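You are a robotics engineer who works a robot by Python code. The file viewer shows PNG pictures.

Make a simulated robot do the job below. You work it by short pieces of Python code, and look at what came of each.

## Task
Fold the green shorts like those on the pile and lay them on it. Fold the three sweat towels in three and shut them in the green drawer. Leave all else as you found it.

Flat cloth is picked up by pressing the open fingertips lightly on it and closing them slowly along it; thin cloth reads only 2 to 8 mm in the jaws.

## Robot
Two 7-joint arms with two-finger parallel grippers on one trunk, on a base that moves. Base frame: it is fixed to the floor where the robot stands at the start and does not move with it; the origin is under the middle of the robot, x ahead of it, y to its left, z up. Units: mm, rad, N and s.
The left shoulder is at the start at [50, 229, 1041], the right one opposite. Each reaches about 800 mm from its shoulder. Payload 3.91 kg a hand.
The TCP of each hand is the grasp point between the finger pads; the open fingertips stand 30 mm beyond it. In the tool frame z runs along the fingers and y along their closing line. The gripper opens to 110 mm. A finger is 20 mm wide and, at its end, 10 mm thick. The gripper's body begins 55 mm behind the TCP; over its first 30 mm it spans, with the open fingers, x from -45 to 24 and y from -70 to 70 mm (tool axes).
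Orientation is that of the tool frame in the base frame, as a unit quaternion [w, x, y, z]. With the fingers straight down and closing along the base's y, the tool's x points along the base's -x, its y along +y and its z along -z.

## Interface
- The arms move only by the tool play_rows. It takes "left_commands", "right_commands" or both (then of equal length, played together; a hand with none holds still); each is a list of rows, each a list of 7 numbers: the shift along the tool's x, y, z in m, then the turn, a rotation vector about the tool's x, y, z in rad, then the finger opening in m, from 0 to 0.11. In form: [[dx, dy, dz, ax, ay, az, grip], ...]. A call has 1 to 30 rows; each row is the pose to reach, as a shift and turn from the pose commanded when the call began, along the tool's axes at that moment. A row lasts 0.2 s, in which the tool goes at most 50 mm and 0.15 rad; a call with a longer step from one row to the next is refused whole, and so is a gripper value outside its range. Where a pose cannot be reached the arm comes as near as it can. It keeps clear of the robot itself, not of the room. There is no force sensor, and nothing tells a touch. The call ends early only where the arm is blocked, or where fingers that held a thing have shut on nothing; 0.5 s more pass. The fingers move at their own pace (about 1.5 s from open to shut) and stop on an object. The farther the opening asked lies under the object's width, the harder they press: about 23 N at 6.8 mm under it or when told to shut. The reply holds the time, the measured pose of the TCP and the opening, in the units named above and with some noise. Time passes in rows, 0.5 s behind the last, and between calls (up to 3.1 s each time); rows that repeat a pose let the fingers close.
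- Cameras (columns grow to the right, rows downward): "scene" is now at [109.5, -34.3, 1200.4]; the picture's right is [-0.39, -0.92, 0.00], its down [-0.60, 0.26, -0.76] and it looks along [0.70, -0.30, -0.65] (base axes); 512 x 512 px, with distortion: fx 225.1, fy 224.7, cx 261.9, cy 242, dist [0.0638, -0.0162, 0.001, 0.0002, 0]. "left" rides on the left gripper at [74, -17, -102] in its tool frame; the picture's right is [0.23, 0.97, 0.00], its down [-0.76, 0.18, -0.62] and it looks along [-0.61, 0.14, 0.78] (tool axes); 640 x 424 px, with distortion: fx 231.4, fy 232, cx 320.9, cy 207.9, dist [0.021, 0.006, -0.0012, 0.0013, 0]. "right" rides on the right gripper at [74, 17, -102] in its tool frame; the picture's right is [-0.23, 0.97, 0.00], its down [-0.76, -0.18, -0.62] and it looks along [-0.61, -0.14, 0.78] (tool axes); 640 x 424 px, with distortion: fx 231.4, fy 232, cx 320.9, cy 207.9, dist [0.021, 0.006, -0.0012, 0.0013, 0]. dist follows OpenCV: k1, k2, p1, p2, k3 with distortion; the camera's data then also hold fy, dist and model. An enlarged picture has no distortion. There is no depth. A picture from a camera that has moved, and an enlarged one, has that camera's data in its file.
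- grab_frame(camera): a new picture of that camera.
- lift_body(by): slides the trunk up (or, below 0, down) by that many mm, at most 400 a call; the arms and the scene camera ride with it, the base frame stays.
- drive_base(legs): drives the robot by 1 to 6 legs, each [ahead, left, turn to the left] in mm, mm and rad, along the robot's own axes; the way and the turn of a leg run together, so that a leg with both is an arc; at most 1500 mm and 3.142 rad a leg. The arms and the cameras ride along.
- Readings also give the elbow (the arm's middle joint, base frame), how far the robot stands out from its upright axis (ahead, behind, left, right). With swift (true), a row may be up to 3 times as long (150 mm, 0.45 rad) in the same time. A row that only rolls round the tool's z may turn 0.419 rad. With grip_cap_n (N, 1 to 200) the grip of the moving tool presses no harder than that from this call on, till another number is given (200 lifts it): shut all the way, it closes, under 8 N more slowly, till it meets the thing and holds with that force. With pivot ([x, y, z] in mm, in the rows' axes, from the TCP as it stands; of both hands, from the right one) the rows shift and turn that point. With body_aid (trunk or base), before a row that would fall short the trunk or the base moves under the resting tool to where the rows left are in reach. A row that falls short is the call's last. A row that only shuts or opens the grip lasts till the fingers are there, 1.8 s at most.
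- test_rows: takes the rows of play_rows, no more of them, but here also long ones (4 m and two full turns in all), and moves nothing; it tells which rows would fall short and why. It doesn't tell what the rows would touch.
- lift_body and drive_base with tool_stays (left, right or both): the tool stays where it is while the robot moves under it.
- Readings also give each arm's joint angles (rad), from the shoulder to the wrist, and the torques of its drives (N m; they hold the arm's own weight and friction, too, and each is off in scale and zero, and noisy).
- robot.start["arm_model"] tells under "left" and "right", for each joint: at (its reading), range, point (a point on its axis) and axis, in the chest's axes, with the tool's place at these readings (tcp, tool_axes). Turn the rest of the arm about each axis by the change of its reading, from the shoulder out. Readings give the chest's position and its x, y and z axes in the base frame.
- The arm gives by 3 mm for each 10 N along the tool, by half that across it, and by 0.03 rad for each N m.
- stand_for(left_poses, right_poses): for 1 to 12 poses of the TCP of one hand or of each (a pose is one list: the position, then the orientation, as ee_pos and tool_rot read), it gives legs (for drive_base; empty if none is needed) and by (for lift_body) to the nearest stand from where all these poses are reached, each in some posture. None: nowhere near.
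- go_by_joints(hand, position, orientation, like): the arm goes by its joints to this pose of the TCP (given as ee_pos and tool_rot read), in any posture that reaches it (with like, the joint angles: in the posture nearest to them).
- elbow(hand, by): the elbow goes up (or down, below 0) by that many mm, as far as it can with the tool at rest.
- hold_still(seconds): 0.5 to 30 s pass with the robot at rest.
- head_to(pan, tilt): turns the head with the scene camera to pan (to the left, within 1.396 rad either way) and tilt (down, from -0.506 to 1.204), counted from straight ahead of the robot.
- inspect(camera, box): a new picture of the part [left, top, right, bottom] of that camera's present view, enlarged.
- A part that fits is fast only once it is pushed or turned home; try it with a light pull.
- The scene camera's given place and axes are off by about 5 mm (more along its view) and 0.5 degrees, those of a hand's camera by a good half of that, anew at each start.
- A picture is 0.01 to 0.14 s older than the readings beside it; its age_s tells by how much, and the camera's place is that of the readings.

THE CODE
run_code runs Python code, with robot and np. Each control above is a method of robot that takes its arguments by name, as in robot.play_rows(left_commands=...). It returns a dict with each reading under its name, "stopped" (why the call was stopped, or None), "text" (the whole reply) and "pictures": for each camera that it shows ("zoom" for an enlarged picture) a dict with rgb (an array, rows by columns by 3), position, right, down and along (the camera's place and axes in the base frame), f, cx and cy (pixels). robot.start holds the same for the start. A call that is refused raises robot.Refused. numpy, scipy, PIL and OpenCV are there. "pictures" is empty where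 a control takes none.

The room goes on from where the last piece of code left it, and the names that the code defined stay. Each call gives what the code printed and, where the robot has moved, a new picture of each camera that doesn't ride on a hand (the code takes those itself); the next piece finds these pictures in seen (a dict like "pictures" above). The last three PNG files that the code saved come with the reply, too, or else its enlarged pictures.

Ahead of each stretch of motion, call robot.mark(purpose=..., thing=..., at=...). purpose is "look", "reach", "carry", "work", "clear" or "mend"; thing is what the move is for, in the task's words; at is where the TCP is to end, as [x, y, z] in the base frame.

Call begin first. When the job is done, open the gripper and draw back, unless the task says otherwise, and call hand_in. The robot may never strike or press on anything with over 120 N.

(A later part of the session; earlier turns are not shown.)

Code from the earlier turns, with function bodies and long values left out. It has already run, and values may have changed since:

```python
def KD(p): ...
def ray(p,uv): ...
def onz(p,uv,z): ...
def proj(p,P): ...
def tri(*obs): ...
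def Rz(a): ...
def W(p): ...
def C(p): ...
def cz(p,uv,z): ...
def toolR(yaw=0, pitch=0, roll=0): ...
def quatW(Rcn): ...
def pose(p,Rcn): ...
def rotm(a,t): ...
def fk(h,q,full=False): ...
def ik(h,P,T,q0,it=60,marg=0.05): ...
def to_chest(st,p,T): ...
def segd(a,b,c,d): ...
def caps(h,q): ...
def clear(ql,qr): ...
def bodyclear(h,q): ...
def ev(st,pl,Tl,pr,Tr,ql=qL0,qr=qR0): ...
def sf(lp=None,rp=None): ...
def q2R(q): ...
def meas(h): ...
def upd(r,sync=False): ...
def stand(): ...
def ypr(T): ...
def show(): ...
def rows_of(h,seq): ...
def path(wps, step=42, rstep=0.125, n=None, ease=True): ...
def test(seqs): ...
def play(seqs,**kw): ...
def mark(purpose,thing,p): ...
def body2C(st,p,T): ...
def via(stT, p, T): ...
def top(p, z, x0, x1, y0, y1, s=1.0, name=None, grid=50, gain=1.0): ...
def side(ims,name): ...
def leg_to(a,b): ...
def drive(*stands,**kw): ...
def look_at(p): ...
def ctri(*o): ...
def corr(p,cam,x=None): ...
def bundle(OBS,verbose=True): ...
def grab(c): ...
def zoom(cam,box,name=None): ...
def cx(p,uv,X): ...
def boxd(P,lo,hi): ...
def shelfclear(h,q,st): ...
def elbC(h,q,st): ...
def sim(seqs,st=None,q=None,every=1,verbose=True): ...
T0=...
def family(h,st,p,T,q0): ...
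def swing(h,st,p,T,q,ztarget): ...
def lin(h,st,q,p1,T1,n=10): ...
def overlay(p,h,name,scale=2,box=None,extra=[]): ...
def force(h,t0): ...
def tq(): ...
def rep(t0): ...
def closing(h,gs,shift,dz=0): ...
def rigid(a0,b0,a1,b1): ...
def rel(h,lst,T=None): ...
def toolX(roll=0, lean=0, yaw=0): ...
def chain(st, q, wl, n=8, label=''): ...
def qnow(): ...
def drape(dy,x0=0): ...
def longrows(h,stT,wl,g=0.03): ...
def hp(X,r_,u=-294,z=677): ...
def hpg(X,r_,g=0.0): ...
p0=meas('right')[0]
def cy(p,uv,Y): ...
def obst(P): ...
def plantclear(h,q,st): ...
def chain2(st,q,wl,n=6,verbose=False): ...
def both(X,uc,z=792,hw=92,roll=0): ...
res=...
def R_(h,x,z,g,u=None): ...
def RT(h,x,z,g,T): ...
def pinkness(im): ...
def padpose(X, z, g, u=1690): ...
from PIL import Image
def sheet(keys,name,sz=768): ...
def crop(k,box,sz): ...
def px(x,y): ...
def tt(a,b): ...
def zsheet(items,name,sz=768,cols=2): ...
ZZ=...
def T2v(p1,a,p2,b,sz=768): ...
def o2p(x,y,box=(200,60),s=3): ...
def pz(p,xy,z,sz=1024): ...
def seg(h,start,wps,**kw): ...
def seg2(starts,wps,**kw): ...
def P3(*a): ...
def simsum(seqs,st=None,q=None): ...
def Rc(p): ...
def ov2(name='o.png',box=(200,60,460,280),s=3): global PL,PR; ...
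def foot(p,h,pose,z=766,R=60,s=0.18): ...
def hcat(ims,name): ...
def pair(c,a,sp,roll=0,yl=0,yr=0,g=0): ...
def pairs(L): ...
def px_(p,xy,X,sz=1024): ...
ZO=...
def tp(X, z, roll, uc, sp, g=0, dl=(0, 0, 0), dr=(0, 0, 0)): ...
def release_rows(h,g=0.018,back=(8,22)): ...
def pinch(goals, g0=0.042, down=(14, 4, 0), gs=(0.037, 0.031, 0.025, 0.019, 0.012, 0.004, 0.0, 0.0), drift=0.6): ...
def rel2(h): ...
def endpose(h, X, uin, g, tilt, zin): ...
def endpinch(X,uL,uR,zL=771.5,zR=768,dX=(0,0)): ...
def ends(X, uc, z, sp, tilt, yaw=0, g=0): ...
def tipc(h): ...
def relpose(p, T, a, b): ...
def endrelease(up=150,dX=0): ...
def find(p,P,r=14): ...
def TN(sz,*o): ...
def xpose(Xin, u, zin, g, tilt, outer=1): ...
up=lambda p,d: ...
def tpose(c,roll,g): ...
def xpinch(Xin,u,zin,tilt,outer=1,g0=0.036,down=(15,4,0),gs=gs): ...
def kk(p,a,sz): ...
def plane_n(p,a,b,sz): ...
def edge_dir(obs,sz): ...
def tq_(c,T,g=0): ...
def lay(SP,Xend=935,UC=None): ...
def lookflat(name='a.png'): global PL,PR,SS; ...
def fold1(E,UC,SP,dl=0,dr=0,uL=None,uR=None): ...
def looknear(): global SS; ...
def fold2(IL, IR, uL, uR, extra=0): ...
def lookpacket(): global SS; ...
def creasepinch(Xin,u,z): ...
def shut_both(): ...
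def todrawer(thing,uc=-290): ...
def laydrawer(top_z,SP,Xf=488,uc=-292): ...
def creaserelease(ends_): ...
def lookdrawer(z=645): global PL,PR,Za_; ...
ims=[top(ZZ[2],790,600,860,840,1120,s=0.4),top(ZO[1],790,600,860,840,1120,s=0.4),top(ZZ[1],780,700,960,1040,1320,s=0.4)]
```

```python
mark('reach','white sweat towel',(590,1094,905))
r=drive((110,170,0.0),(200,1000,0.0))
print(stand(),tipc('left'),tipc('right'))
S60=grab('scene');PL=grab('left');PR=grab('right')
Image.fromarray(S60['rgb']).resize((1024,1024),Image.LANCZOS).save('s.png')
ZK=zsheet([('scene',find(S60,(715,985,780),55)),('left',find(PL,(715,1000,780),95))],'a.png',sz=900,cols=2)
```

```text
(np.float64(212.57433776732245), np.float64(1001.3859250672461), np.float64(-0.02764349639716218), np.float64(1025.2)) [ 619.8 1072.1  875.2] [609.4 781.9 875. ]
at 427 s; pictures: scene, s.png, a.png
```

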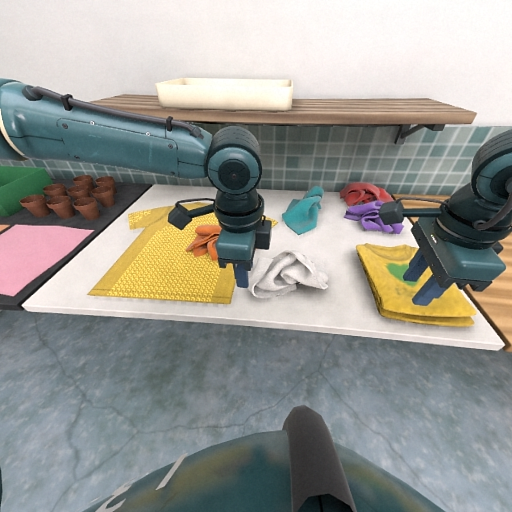

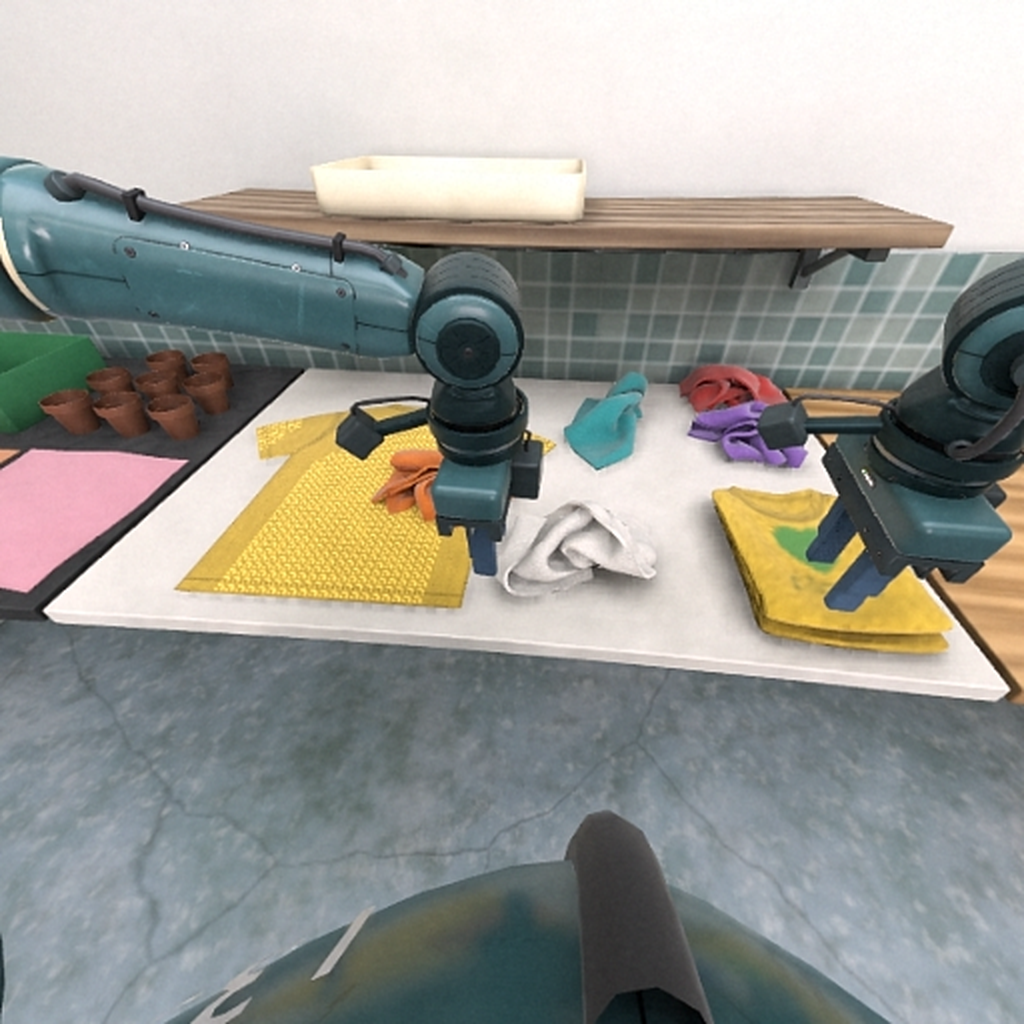

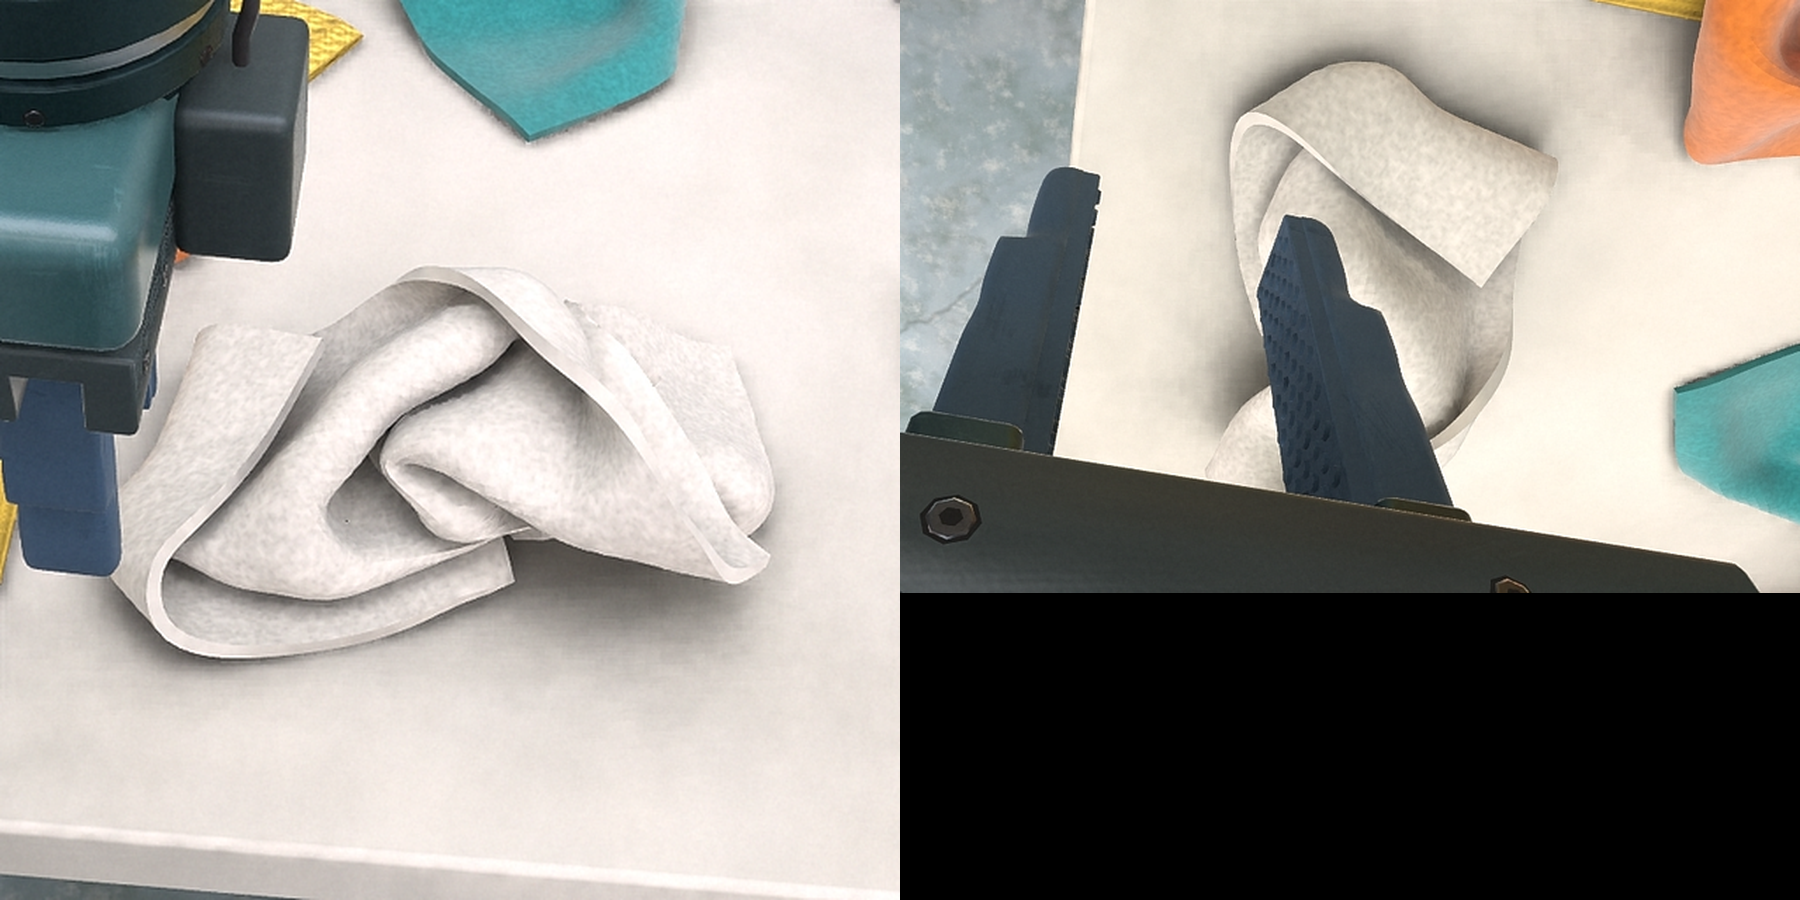

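```python
cP,e=TN(900,(ZK[0],(322,338)),(ZK[1],(582,287)));print(cP,e)
e1,s1=edge_dir([(ZK[0],(322,338),(262,450)),(ZK[1],(582,287),(480,210))],900)
e2,s2=edge_dir([(ZK[0],(322,338),(230,326)),(ZK[1],(582,287),(645,190))],900)
if e1[0]>0:e1=-e1
if e2[1]<0:e2=-e2
print(np.round(e1,2).tolist(),np.round(e2,2).tolist(),e1@e2,np.round(np.cross(e2,e1),2).tolist())
print(TN(900,(ZK[0],(207,326)),(ZK[1],(657,160))),TN(900,(ZK[0],(155,590)),(ZK[1],(345,117))))
print('R',TN(900,(ZK[0],(735,582)),(ZK[1],(307,470))))
print('teal',TN(900,(ZK[0],(531,139)),(ZK[1],(774,389))),'sleeve',cz(ZK[0],kk(ZK[0],(362,37),900),764))
o1,d1=ray(ZK[0],kk(ZK[0],(514,581),900));print(cz(ZK[0],kk(ZK[0],(514,581),900),762))
```

```text
[ 744.6 1027.6  802.3] [3.0, 3.0]
[-0.88, 0.37, -0.31] [0.07, 1.0, 0.02] 0.3011812928785434 [-0.32, -0.0, 0.9]
(array([ 768.6, 1066.5,  778.3]), [0.3, 0.3]) (array([ 651.1, 1068.1,  788.2]), [0.4, 0.4])
R (array([671.8, 909.9, 790.1]), [3.0, 3.0])
teal (array([904.4, 957.4, 764. ]), [3.1, 3.1]) sleeve [ 962.1 1024.5  764. ]
[686.2 968.  762. ]
at 427 s; pictures: none, as the robot has not moved
```

```python
yw=np.radians(-113);Tg=toolX(-0.72,0,yw);f_=Tg[:,2];od=Tg[:,1]
E_=P3(744,1026.5,800)+14*P3(-0.92,0.39,-0.1)
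tipg=E_+17*f_-3*od;print(f_,od,tipg)
gl=tq_(tipg,Tg,0.028);pre=tq_(tipg-38*f_,Tg,0.028)
wp={'left':[((660,1010,915),toolX(-0.2,0,-1.1),0.03),pre],'right':[((605,720,930),toolX(0.1),0.035),((610,690,930),toolX(0.1),0.035)]}
seqs=path(wp,rstep=0.135);print(len(seqs['left']))
ok='every row' in test(seqs)['text']; q=simsum(seqs)
```

```text
[ 0.3  0.6 -0.8] [-0.3 -0.7 -0.7] [ 736.4 1044.4  787.8]
18
every row is in reach
{'err': 0, 'arms': 57, 'shL': 196, 'shR': 289, 'bL': 175, 'bR': 223} qL [1.8, -0.17, -2.05, 1.19, 1.54, -1.76, -2.25] qR [2.1, 1.18, -1.88, 2.03, -1.38, 1.58, -0.77] elb [ 563.4 1149.6 1084.3] [ 369.5  489.  1089.3]
at 427 s; pictures: scene
```

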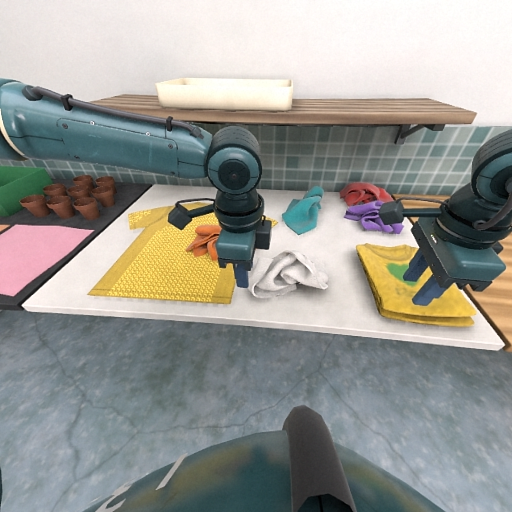

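```python
import inspect as _insp
print(stand())
print(meas('left'), meas('right'))
print(tipc('left'), tipc('right'))
print({k:len(v) for k,v in seqs.items()})
```

```text
(np.float64(212.57433776732245), np.float64(1001.3859250672461), np.float64(-0.02764349639716218), np.float64(1025.2))
(array([ 616.8, 1072.1,  905. ]), array([[ 0. ,  1. ,  0.1],
       [ 1. , -0. , -0. ],
       [ 0. ,  0.1, -1. ]])) (array([606.4, 782.2, 904.9]), array([[ 0. ,  1. ,  0.1],
       [ 1. , -0. , -0. ],
       [-0. ,  0.1, -1. ]]))
[ 619.8 1072.1  875.2] [609.4 781.9 875. ]
{'left': 18, 'right': 18}
at 427 s; pictures: none, as the robot has not moved
```

```python
from PIL import Image
ps=grab('scene'); pl=grab('left'); pr=grab('right')
print(type(ps), ps.keys() if hasattr(ps,'keys') else None)
Image.fromarray(ps['rgb']).resize((1024,1024),Image.LANCZOS).save('s.png')
Image.fromarray(pl['rgb']).resize((1280,848),Image.LANCZOS).save('l.png')
Image.fromarray(pr['rgb']).resize((1280,848),Image.LANCZOS).save('r.png')
print(pre, gl, f_, Tg, tipg)
```

```text
<class 'dict'> dict_keys(['position', 'right', 'down', 'along', 'f', 'cx', 'cy', 'fy', 'dist', 'model', 'age_s', 'rgb'])
(array([ 718.9, 1003.1,  838.9]), array([[ 0.9, -0.3,  0.3],
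       [-0.4, -0.7,  0.6],
       [ 0. , -0.7, -0.8]]), 0.028) (array([ 728.7, 1026.1,  810.4]), array([[ 0.9, -0.3,  0.3],
       [-0.4, -0.7,  0.6],
       [ 0. , -0.7, -0.8]]), 0.028) [ 0.3  0.6 -0.8] [[ 0.9 -0.3  0.3]
 [-0.4 -0.7  0.6]
 [ 0.  -0.7 -0.8]] [ 736.4 1044.4  787.8]
at 427 s; pictures: s.png, l.png, r.png
```

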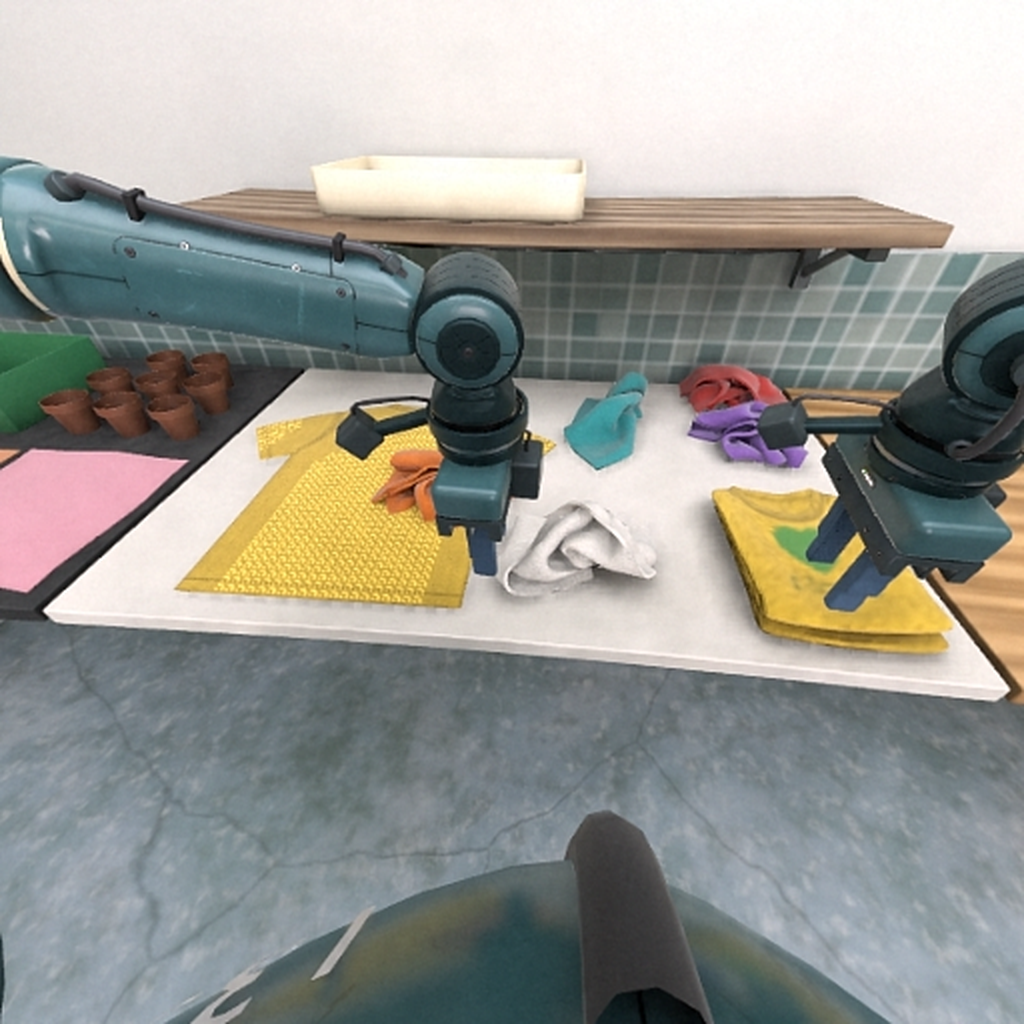

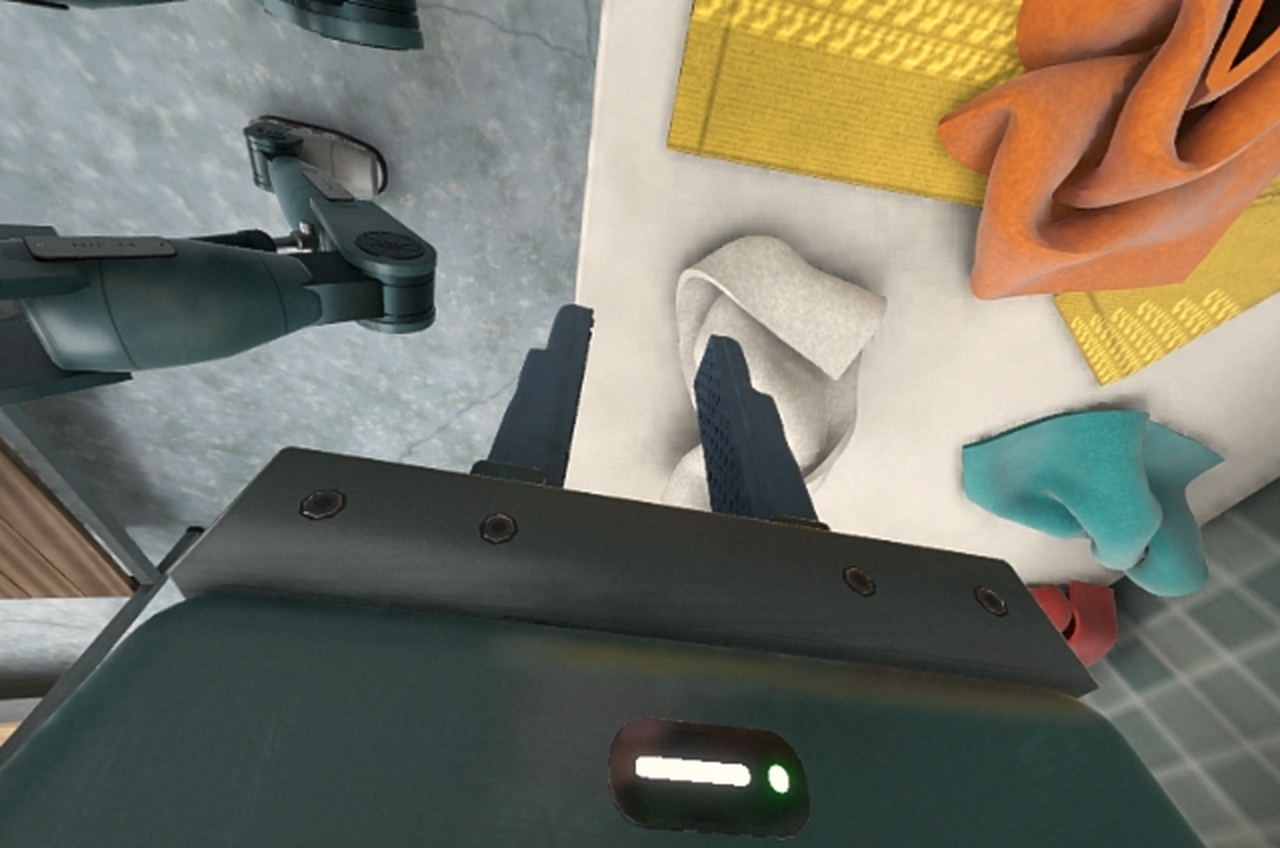

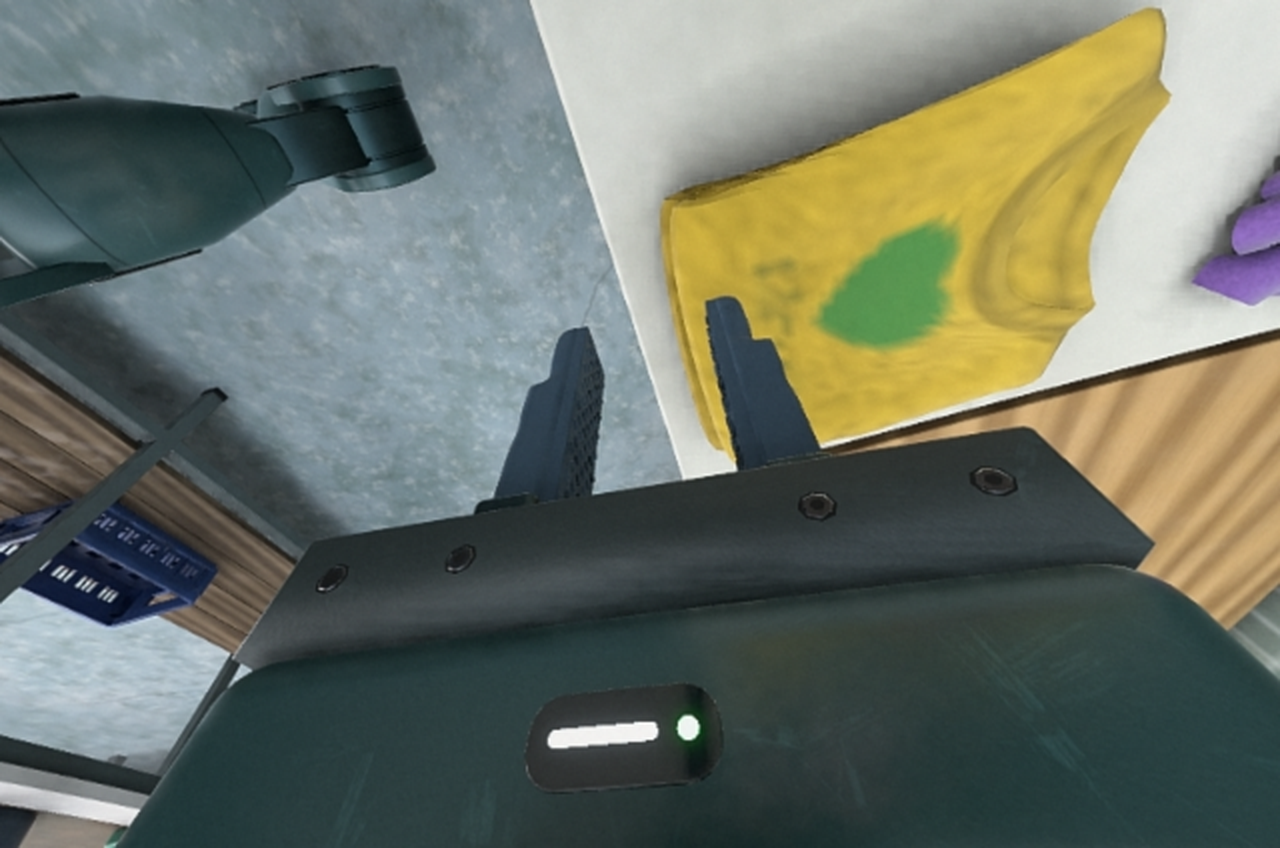

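```python
print(simsum(seqs))
r=test(seqs); print(r['text'][:300])
mark('reach','white sweat towel',gl[0])
r=play(seqs); print(r['stopped'])
print(meas('left'),tipc('left'))
pl=grab('left'); ps=grab('scene')
Image.fromarray(pl['rgb']).resize((1280,848),Image.LANCZOS).save('l.png')
Z=zsheet([('left',find(pl,np.array([740,1035,795.]),70)),('scene',find(ps,np.array([720,1020,795.]),45))],'z.png',768,2)
```

```text
{'err': 0, 'arms': 57, 'shL': 196, 'shR': 289, 'bL': 175, 'bR': 223} qL [1.8, -0.17, -2.05, 1.19, 1.54, -1.76, -2.25] qR [2.1, 1.18, -1.88, 2.03, -1.38, 1.58, -0.77] elb [ 563.4 1149.6 1084.3] [ 369.5  489.  1089.3]
{'left': array([ 1.8, -0.2, -2.1,  1.2,  1.5, -1.8, -2.2]), 'right': array([ 2.1,  1.2, -1.9,  2. , -1.4,  1.6, -0.8])}
every row is in reach
every row is in reach
None
(array([ 719.2, 1003.2,  838.7]), array([[ 0.9, -0.3,  0.3],
       [-0.4, -0.7,  0.6],
       [ 0. , -0.7, -0.8]])) [ 726.6 1021.3  816.4]
at 432 s; pictures: scene, l.png, z.png
```

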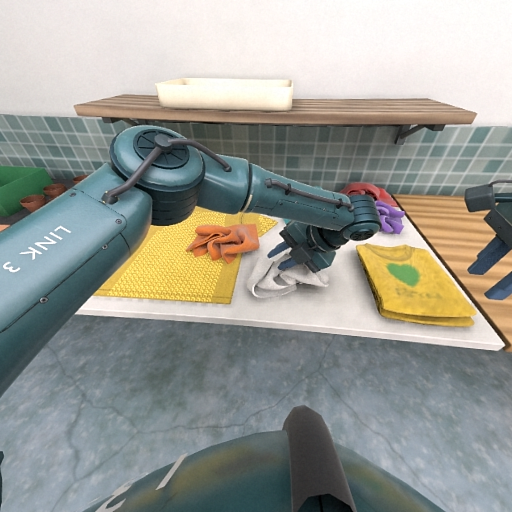

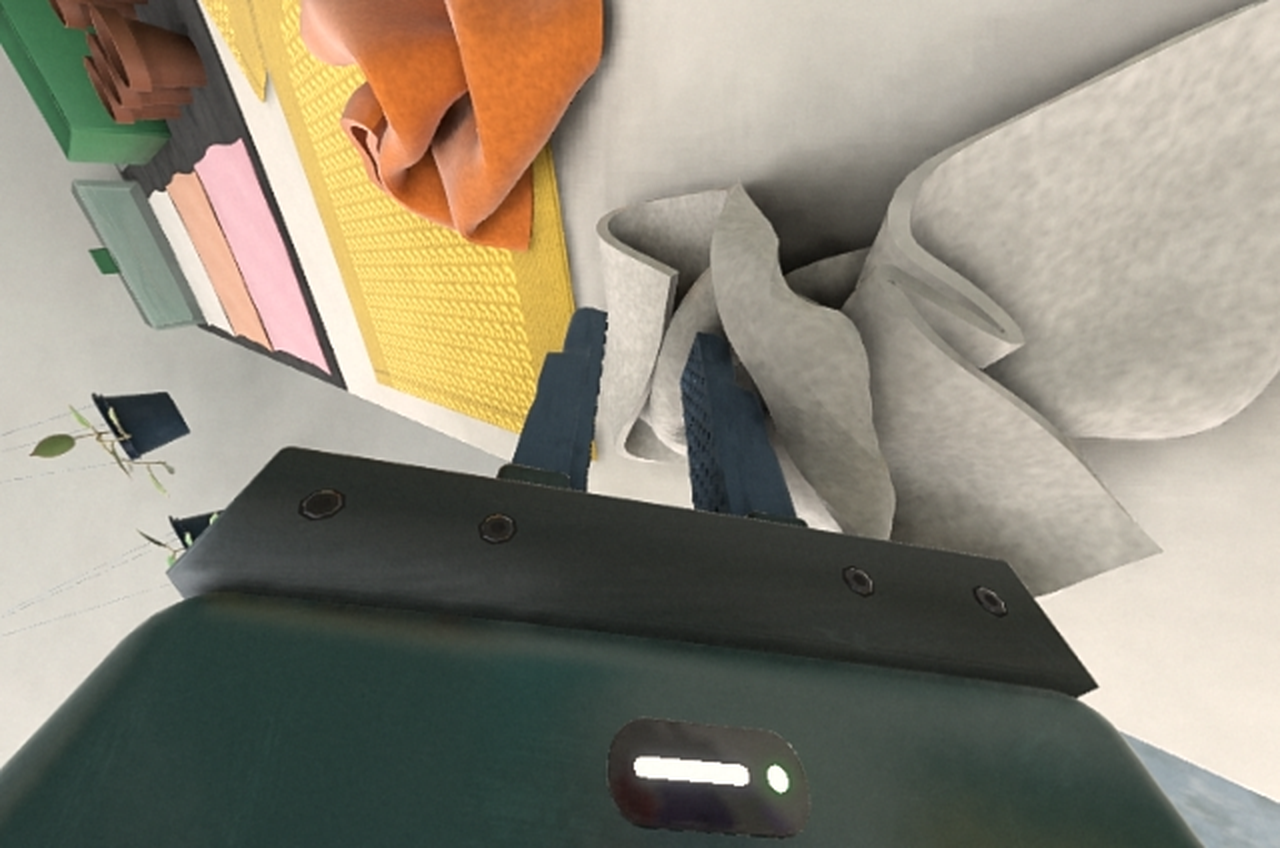

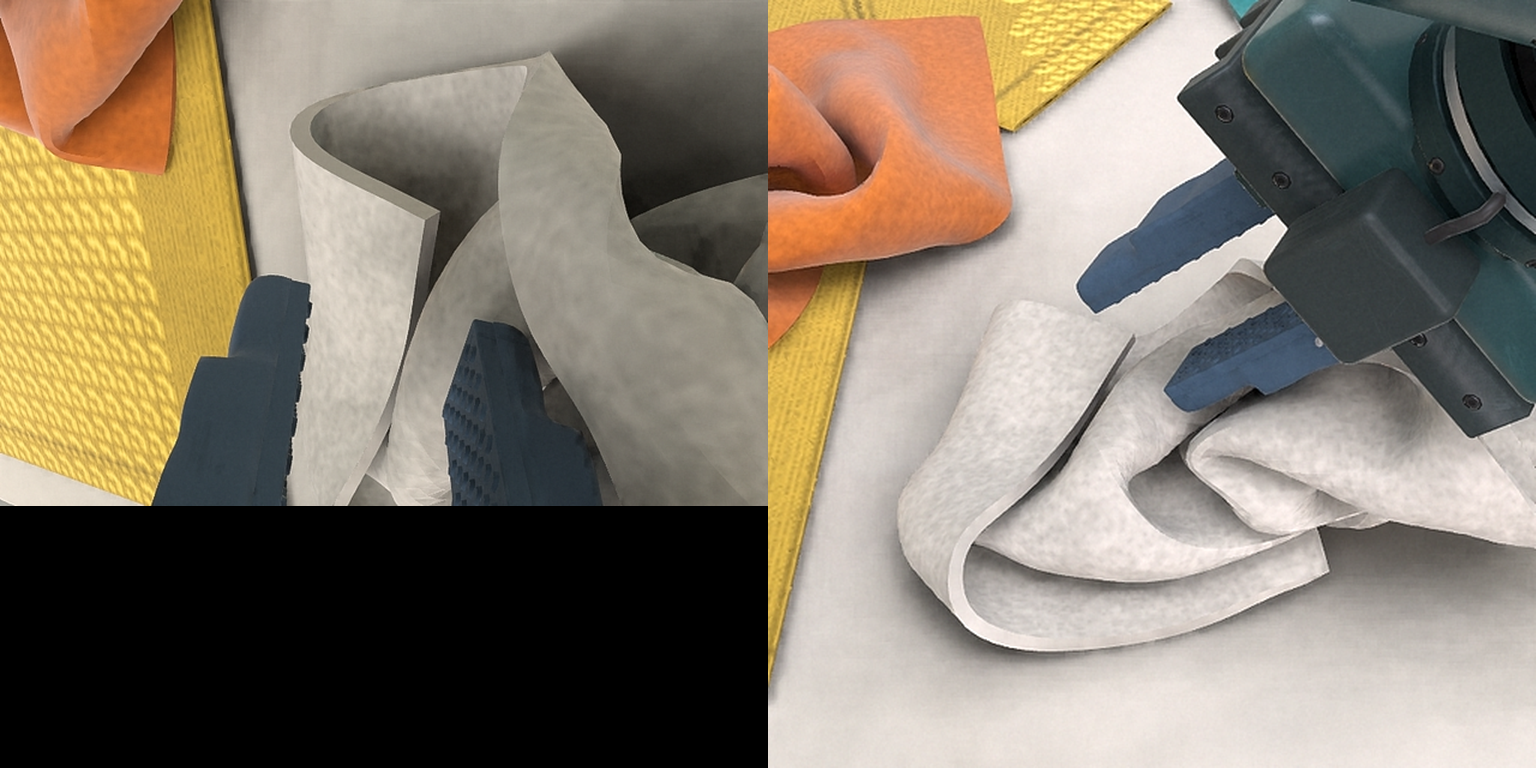

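```python
np.set_printoptions(precision=2,suppress=True)
print(Z[0]['rgb'].shape,Z[1]['rgb'].shape)
P_=TN(768,(Z[0],(432,214)),(Z[1],(366,336)))
print(P_)
p,T=meas('left')
def intool(P,pose): return pose[1].T@(np.array(P)-pose[0])
Pc=P_[0] if isinstance(P_,tuple) else P_
print('corner in tool (at grasp)',intool(Pc,gl))
P2=TN(768,(Z[0],(296,130)),(Z[1],(232,305)))
print(P2)
P2c=P2[0] if isinstance(P2,tuple) else P2
print(intool(P2c,gl))
```

```text
(422, 640, 3) (512, 512, 3)
(array([ 746.55, 1027.13,  789.75]), [0.3, 0.3])
corner in tool (at grasp) [16.09  7.64 20.7 ]
(array([ 763.41, 1068.96,  782.6 ]), [0.1, 0.1])
[ 15.27 -21.54  55.81]
at 432 s; pictures: none, as the robot has not moved
```

```python
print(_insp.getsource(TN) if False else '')
import cv2
def rayraw(pic,xy):
    K=np.array([[pic['f'],0,pic['cx']],[0,pic.get('fy',pic['f']),pic['cy']],[0,0,1.]])
    d=np.array(pic.get('dist',[0,0,0,0,0]),float)
    n=cv2.undistortPoints(np.array([[xy]],float),K,d)[0,0]
    v=np.array(pic['right'])*n[0]+np.array(pic['down'])*n[1]+np.array(pic['along'])
    return C(np.array(pic['position'])), Rc.T@v if np.allclose(C(np.array([1.,0,0])),Rc.T@np.array([1.,0,0])) else Rc@v
o,v=rayraw(pl,(674/2-0.25,273/2-0.25)); v/=np.linalg.norm(v)
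pn,Tn=meas('left')
# same camera at the earlier pose
p0=np.array([616.8,1072.1,905.]); T0=toolX(0.1)
def moveray(o,v,pa,Ta,pb,Tb): return pb+Tb@(Ta.T@(o-pa)), Tb@(Ta.T@v)
o2,v2=rayraw(pl,(838/2-0.25,379/2-0.25)); v2/=np.linalg.norm(v2)
o2,v2=moveray(o2,v2,pn,Tn,p0,T0)
def tri(rs):
    A=np.zeros((3,3));b=np.zeros(3)
    for o,v in rs:
        M=np.eye(3)-np.outer(v,v);A+=M;b+=M@o
    P=np.linalg.solve(A,b)
    return P,[np.linalg.norm((np.eye(3)-np.outer(v,v))@(P-o)) for o,v in rs]
Pp,res=tri([(o,v),(o2,v2)]); print(Pp,res, intool(Pp,gl))
o,v=rayraw(pl,(600/2-0.25,228/2-0.25)); v/=np.linalg.norm(v)
o2,v2=rayraw(pl,(886/2-0.25,300/2-0.25)); v2/=np.linalg.norm(v2)
o2,v2=moveray(o2,v2,pn,Tn,p0,T0)
Pq,res=tri([(o,v),(o2,v2)]); print(Pq,res, intool(Pq,gl))
```

```text
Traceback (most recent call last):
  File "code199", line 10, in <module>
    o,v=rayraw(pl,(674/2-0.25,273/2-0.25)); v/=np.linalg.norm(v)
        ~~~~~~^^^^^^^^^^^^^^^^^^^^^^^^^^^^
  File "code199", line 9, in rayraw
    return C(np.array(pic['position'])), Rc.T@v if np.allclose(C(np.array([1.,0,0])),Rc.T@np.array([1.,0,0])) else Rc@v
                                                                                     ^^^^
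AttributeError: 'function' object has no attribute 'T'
at 432 s; pictures: none, as the robot has not moved
```

```python
def rayraw(pic,xy):
    K=np.array([[pic['f'],0,pic['cx']],[0,pic.get('fy',pic['f']),pic['cy']],[0,0,1.]])
    d=np.array(pic.get('dist',[0,0,0,0,0]),float)
    n=cv2.undistortPoints(np.array([[xy]],float),K,d)[0,0]
    v=np.array(pic['right'])*n[0]+np.array(pic['down'])*n[1]+np.array(pic['along'])
    o=C(np.array(pic['position'])); v=C(np.array(pic['position'])+v)-o
    return o, v/np.linalg.norm(v)
pn,Tn=meas('left')
p0=np.array([616.8,1072.1,905.]); T0=toolX(0.1)
def moveray(o,v,pa,Ta,pb,Tb): return pb+Tb@(Ta.T@(o-pa)), Tb@(Ta.T@v)
def tri_(rs):
    A=np.zeros((3,3));b=np.zeros(3)
    for o,v in rs:
        M=np.eye(3)-np.outer(v,v);A+=M;b+=M@o
    P=np.linalg.solve(A,b)
    return P,[round(float(np.linalg.norm((np.eye(3)-np.outer(v,v))@(P-o))),1) for o,v in rs]
for a,b in [((674,273),(838,379)),((600,228),(886,300))]:
    r1=rayraw(pl,(a[0]/2-0.25,a[1]/2-0.25))
    r2=moveray(*rayraw(pl,(b[0]/2-0.25,b[1]/2-0.25)),pn,Tn,p0,T0)
    Pp,res=tri_([r1,r2]); print(Pp,res, intool(Pp,gl))
```

```text
[ 750.28 1024.84  796.99] [3.3, 3.3] [20.42  3.36 14.83]
[ 764.04 1070.03  782.71] [1.3, 1.3] [ 15.43 -22.54  56.53]
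at 432 s; pictures: none, as the robot has not moved
```

```python
g1=(gl[0]+gl[1]@np.array([3,0,4.]),gl[1],0.028)
seqs=path({'left':[g1]},step=14)
r=play(seqs); print(r['stopped'])
pl=grab('left'); ps=grab('scene')
Z=zsheet([('left',find(pl,np.array([740,1035,795.]),55)),('scene',find(ps,np.array([720,1020,795.]),40))],'z.png',768,2)
```

```text
None
at 434 s; pictures: scene, z.png
```

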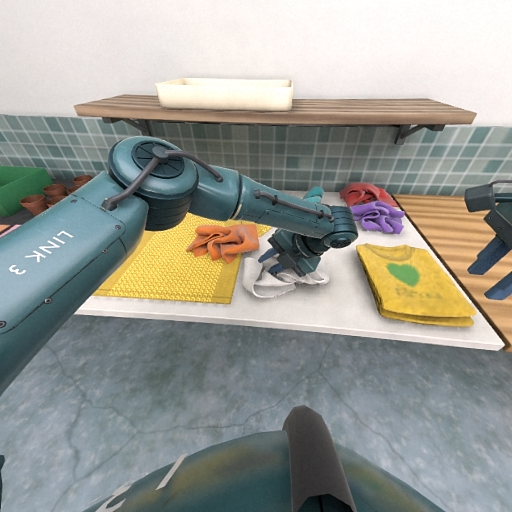

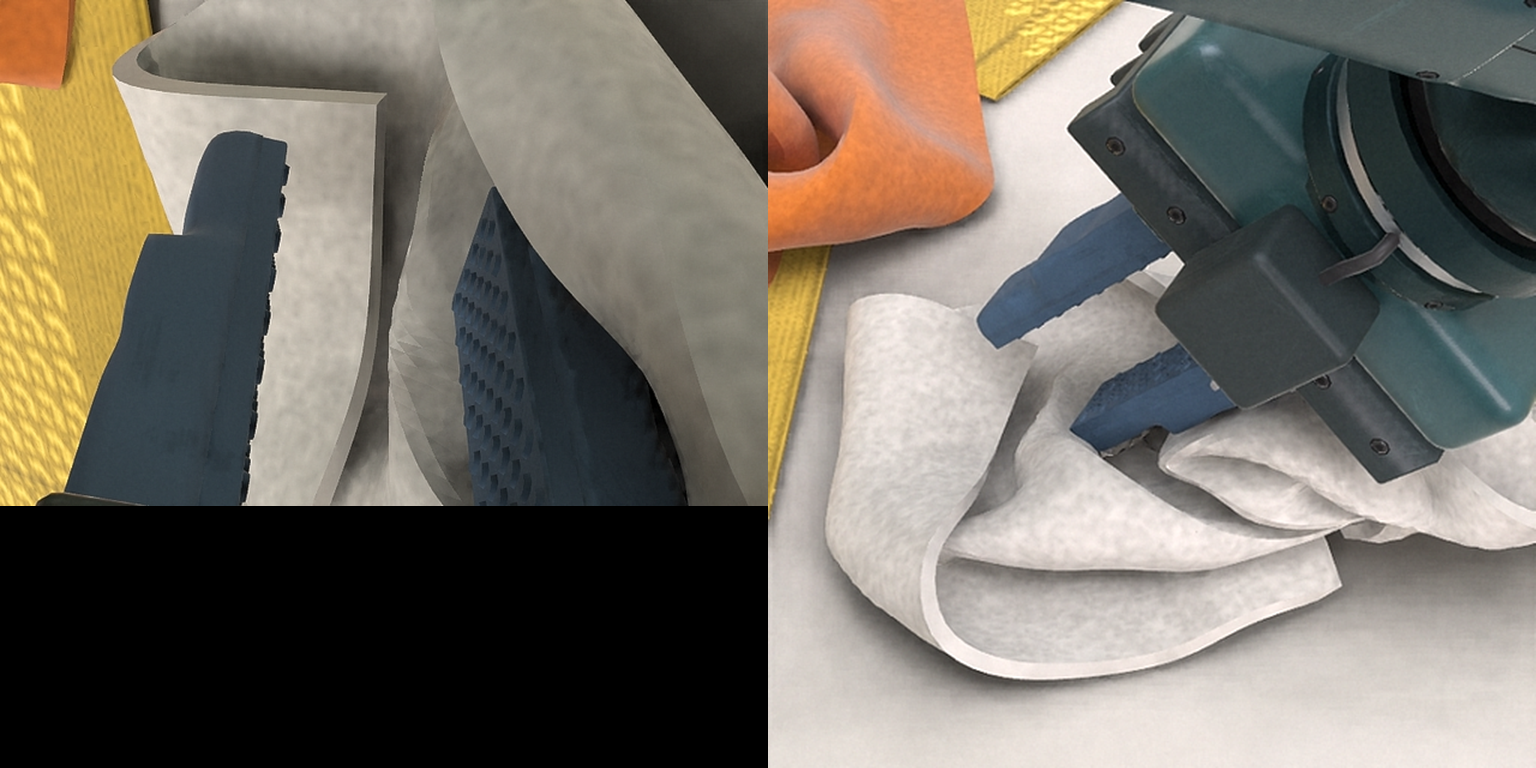

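```python
cur=meas('left')
for a,b in [((381,97),(265,345)),((120,72),(84,298))]:
    P_=TN(768,(Z[0],a),(Z[1],b)); print(P_, intool(P_[0],cur))
# finger tips as seen, to gauge the bias
for a,b in [((288,142),(212,316)),((494,188),(336,383))]:
    P_=TN(768,(Z[0],a),(Z[1],b)); print('tip',P_, intool(P_[0],cur))
```

```text
(array([ 755.79, 1053.53,  772.01]), [0.4, 0.4]) [11.24 -1.88 50.12]
(array([ 759.97, 1103.78,  780.55]), [0.8, 0.8]) [ -4.62 -43.62  75.05]
tip (array([ 751.57, 1065.95,  783.06]), [2.9, 2.9]) [  2.5  -16.51  48.18]
tip (array([ 743.64, 1033.59,  771.97]), [0.1, 0.1]) [ 7.89 15.59 34.99]
at 434 s; pictures: none, as the robot has not moved
```

```python
pl=grab('left'); ps=grab('scene'); pr=grab('right')
Z=zsheet([('left',find(pl,np.array([750,1050,780.]),90)),('scene',find(ps,np.array([745,1050,778.]),22))],'z.png',960,2)
Image.fromarray(pl['rgb']).resize((1280,848),Image.LANCZOS).save('l.png')
```

```text
at 434 s; pictures: z.png, l.png
```

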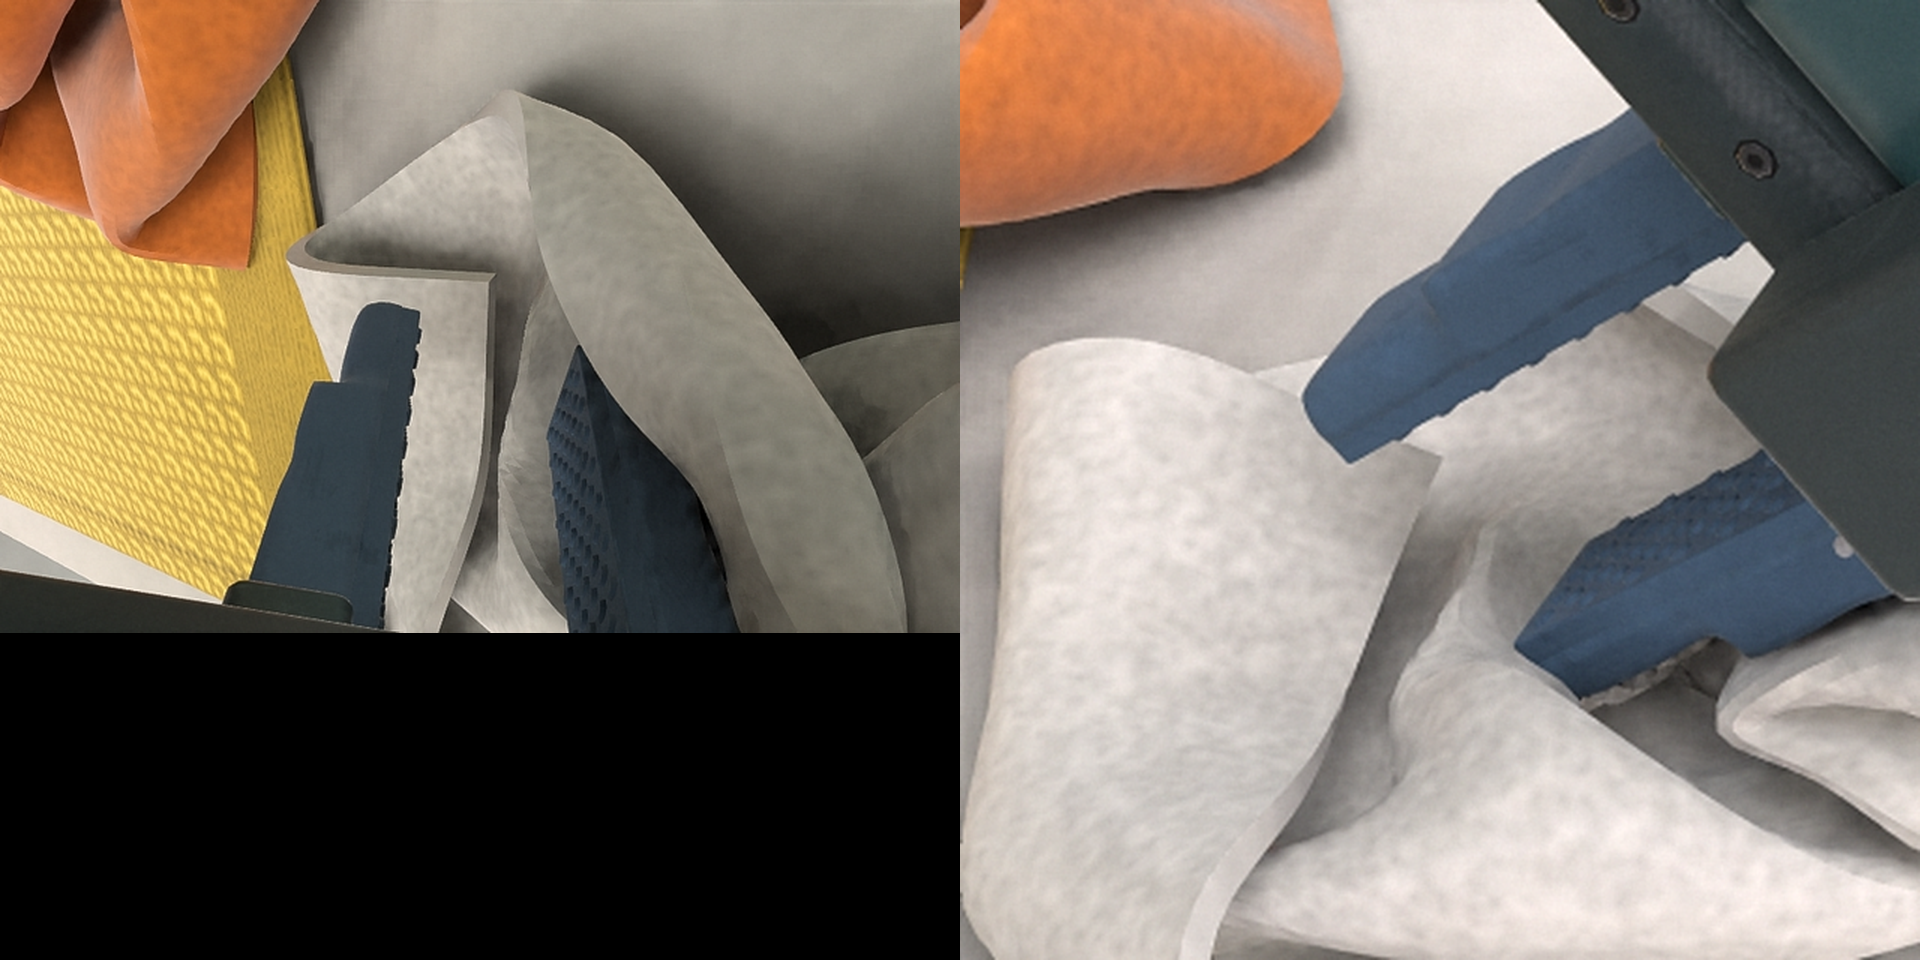

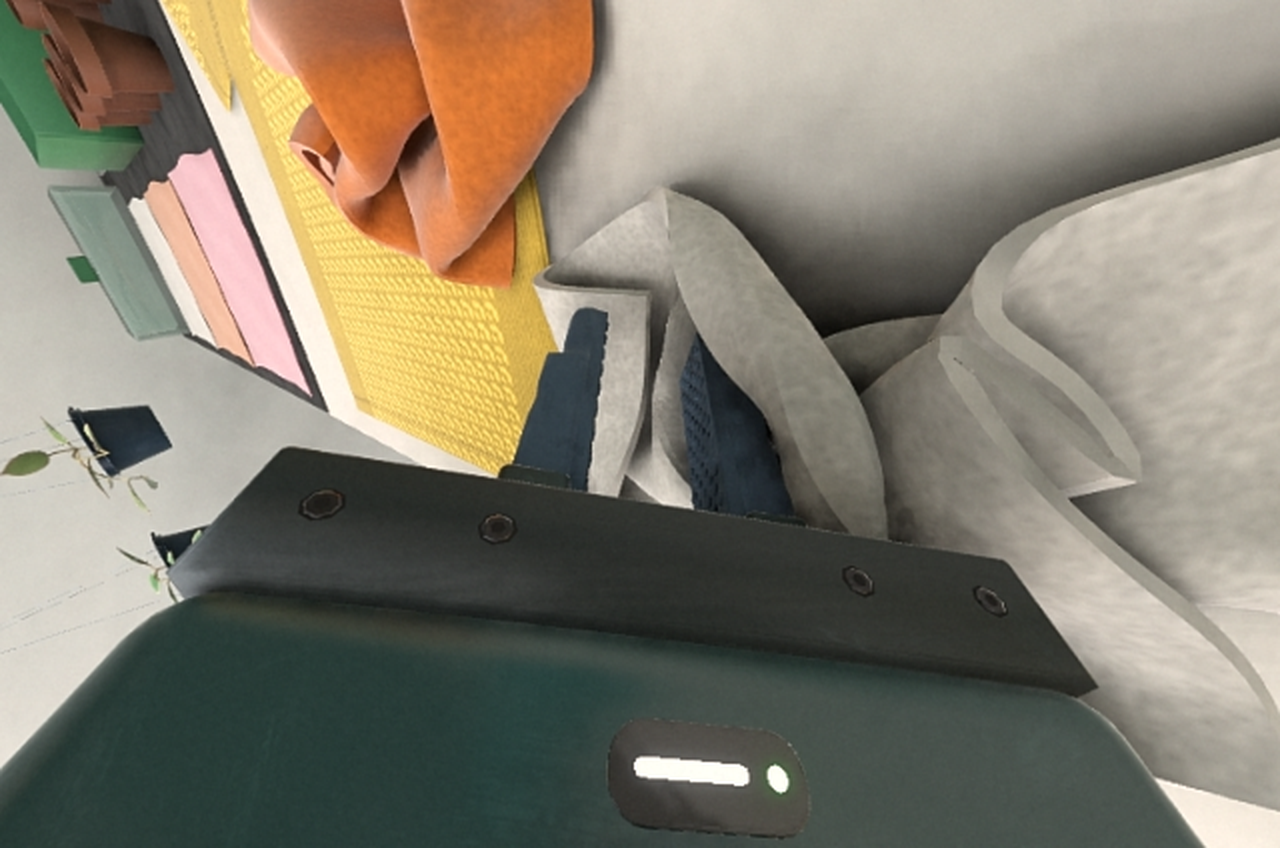

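```python
print(np.abs(toolX(-0.72,0,np.radians(-113))-Tg).max())
T5=toolX(-0.5,0,np.radians(-113))
def lowpose(tl,T,g,side=1): return (np.array(tl,float)-T@np.array([0,side*g*500,30.]),T,g)
hd=np.array([0.39,0.92,0])
e0=np.array([745,1056,0.])
w1=lowpose(np.array([738,1033,786.]),toolX(-0.62,0,np.radians(-113)),0.031)
w2=lowpose(e0-8*hd+[0,0,789],T5,0.034)
seqs=path({'left':[w1,w2]},step=12,rstep=0.08)
print(len(seqs['left']))
mark('mend','white sweat towel',w2[0])
r=play(seqs); print(r['stopped'])
pl=grab('left'); ps=grab('scene')
Z=zsheet([('left',find(pl,np.array([750,1050,780.]),70)),('scene',find(ps,np.array([745,1050,778.]),26))],'z.png',960,2)
```

```text
0.0
5
None
at 435 s; pictures: scene, z.png
```

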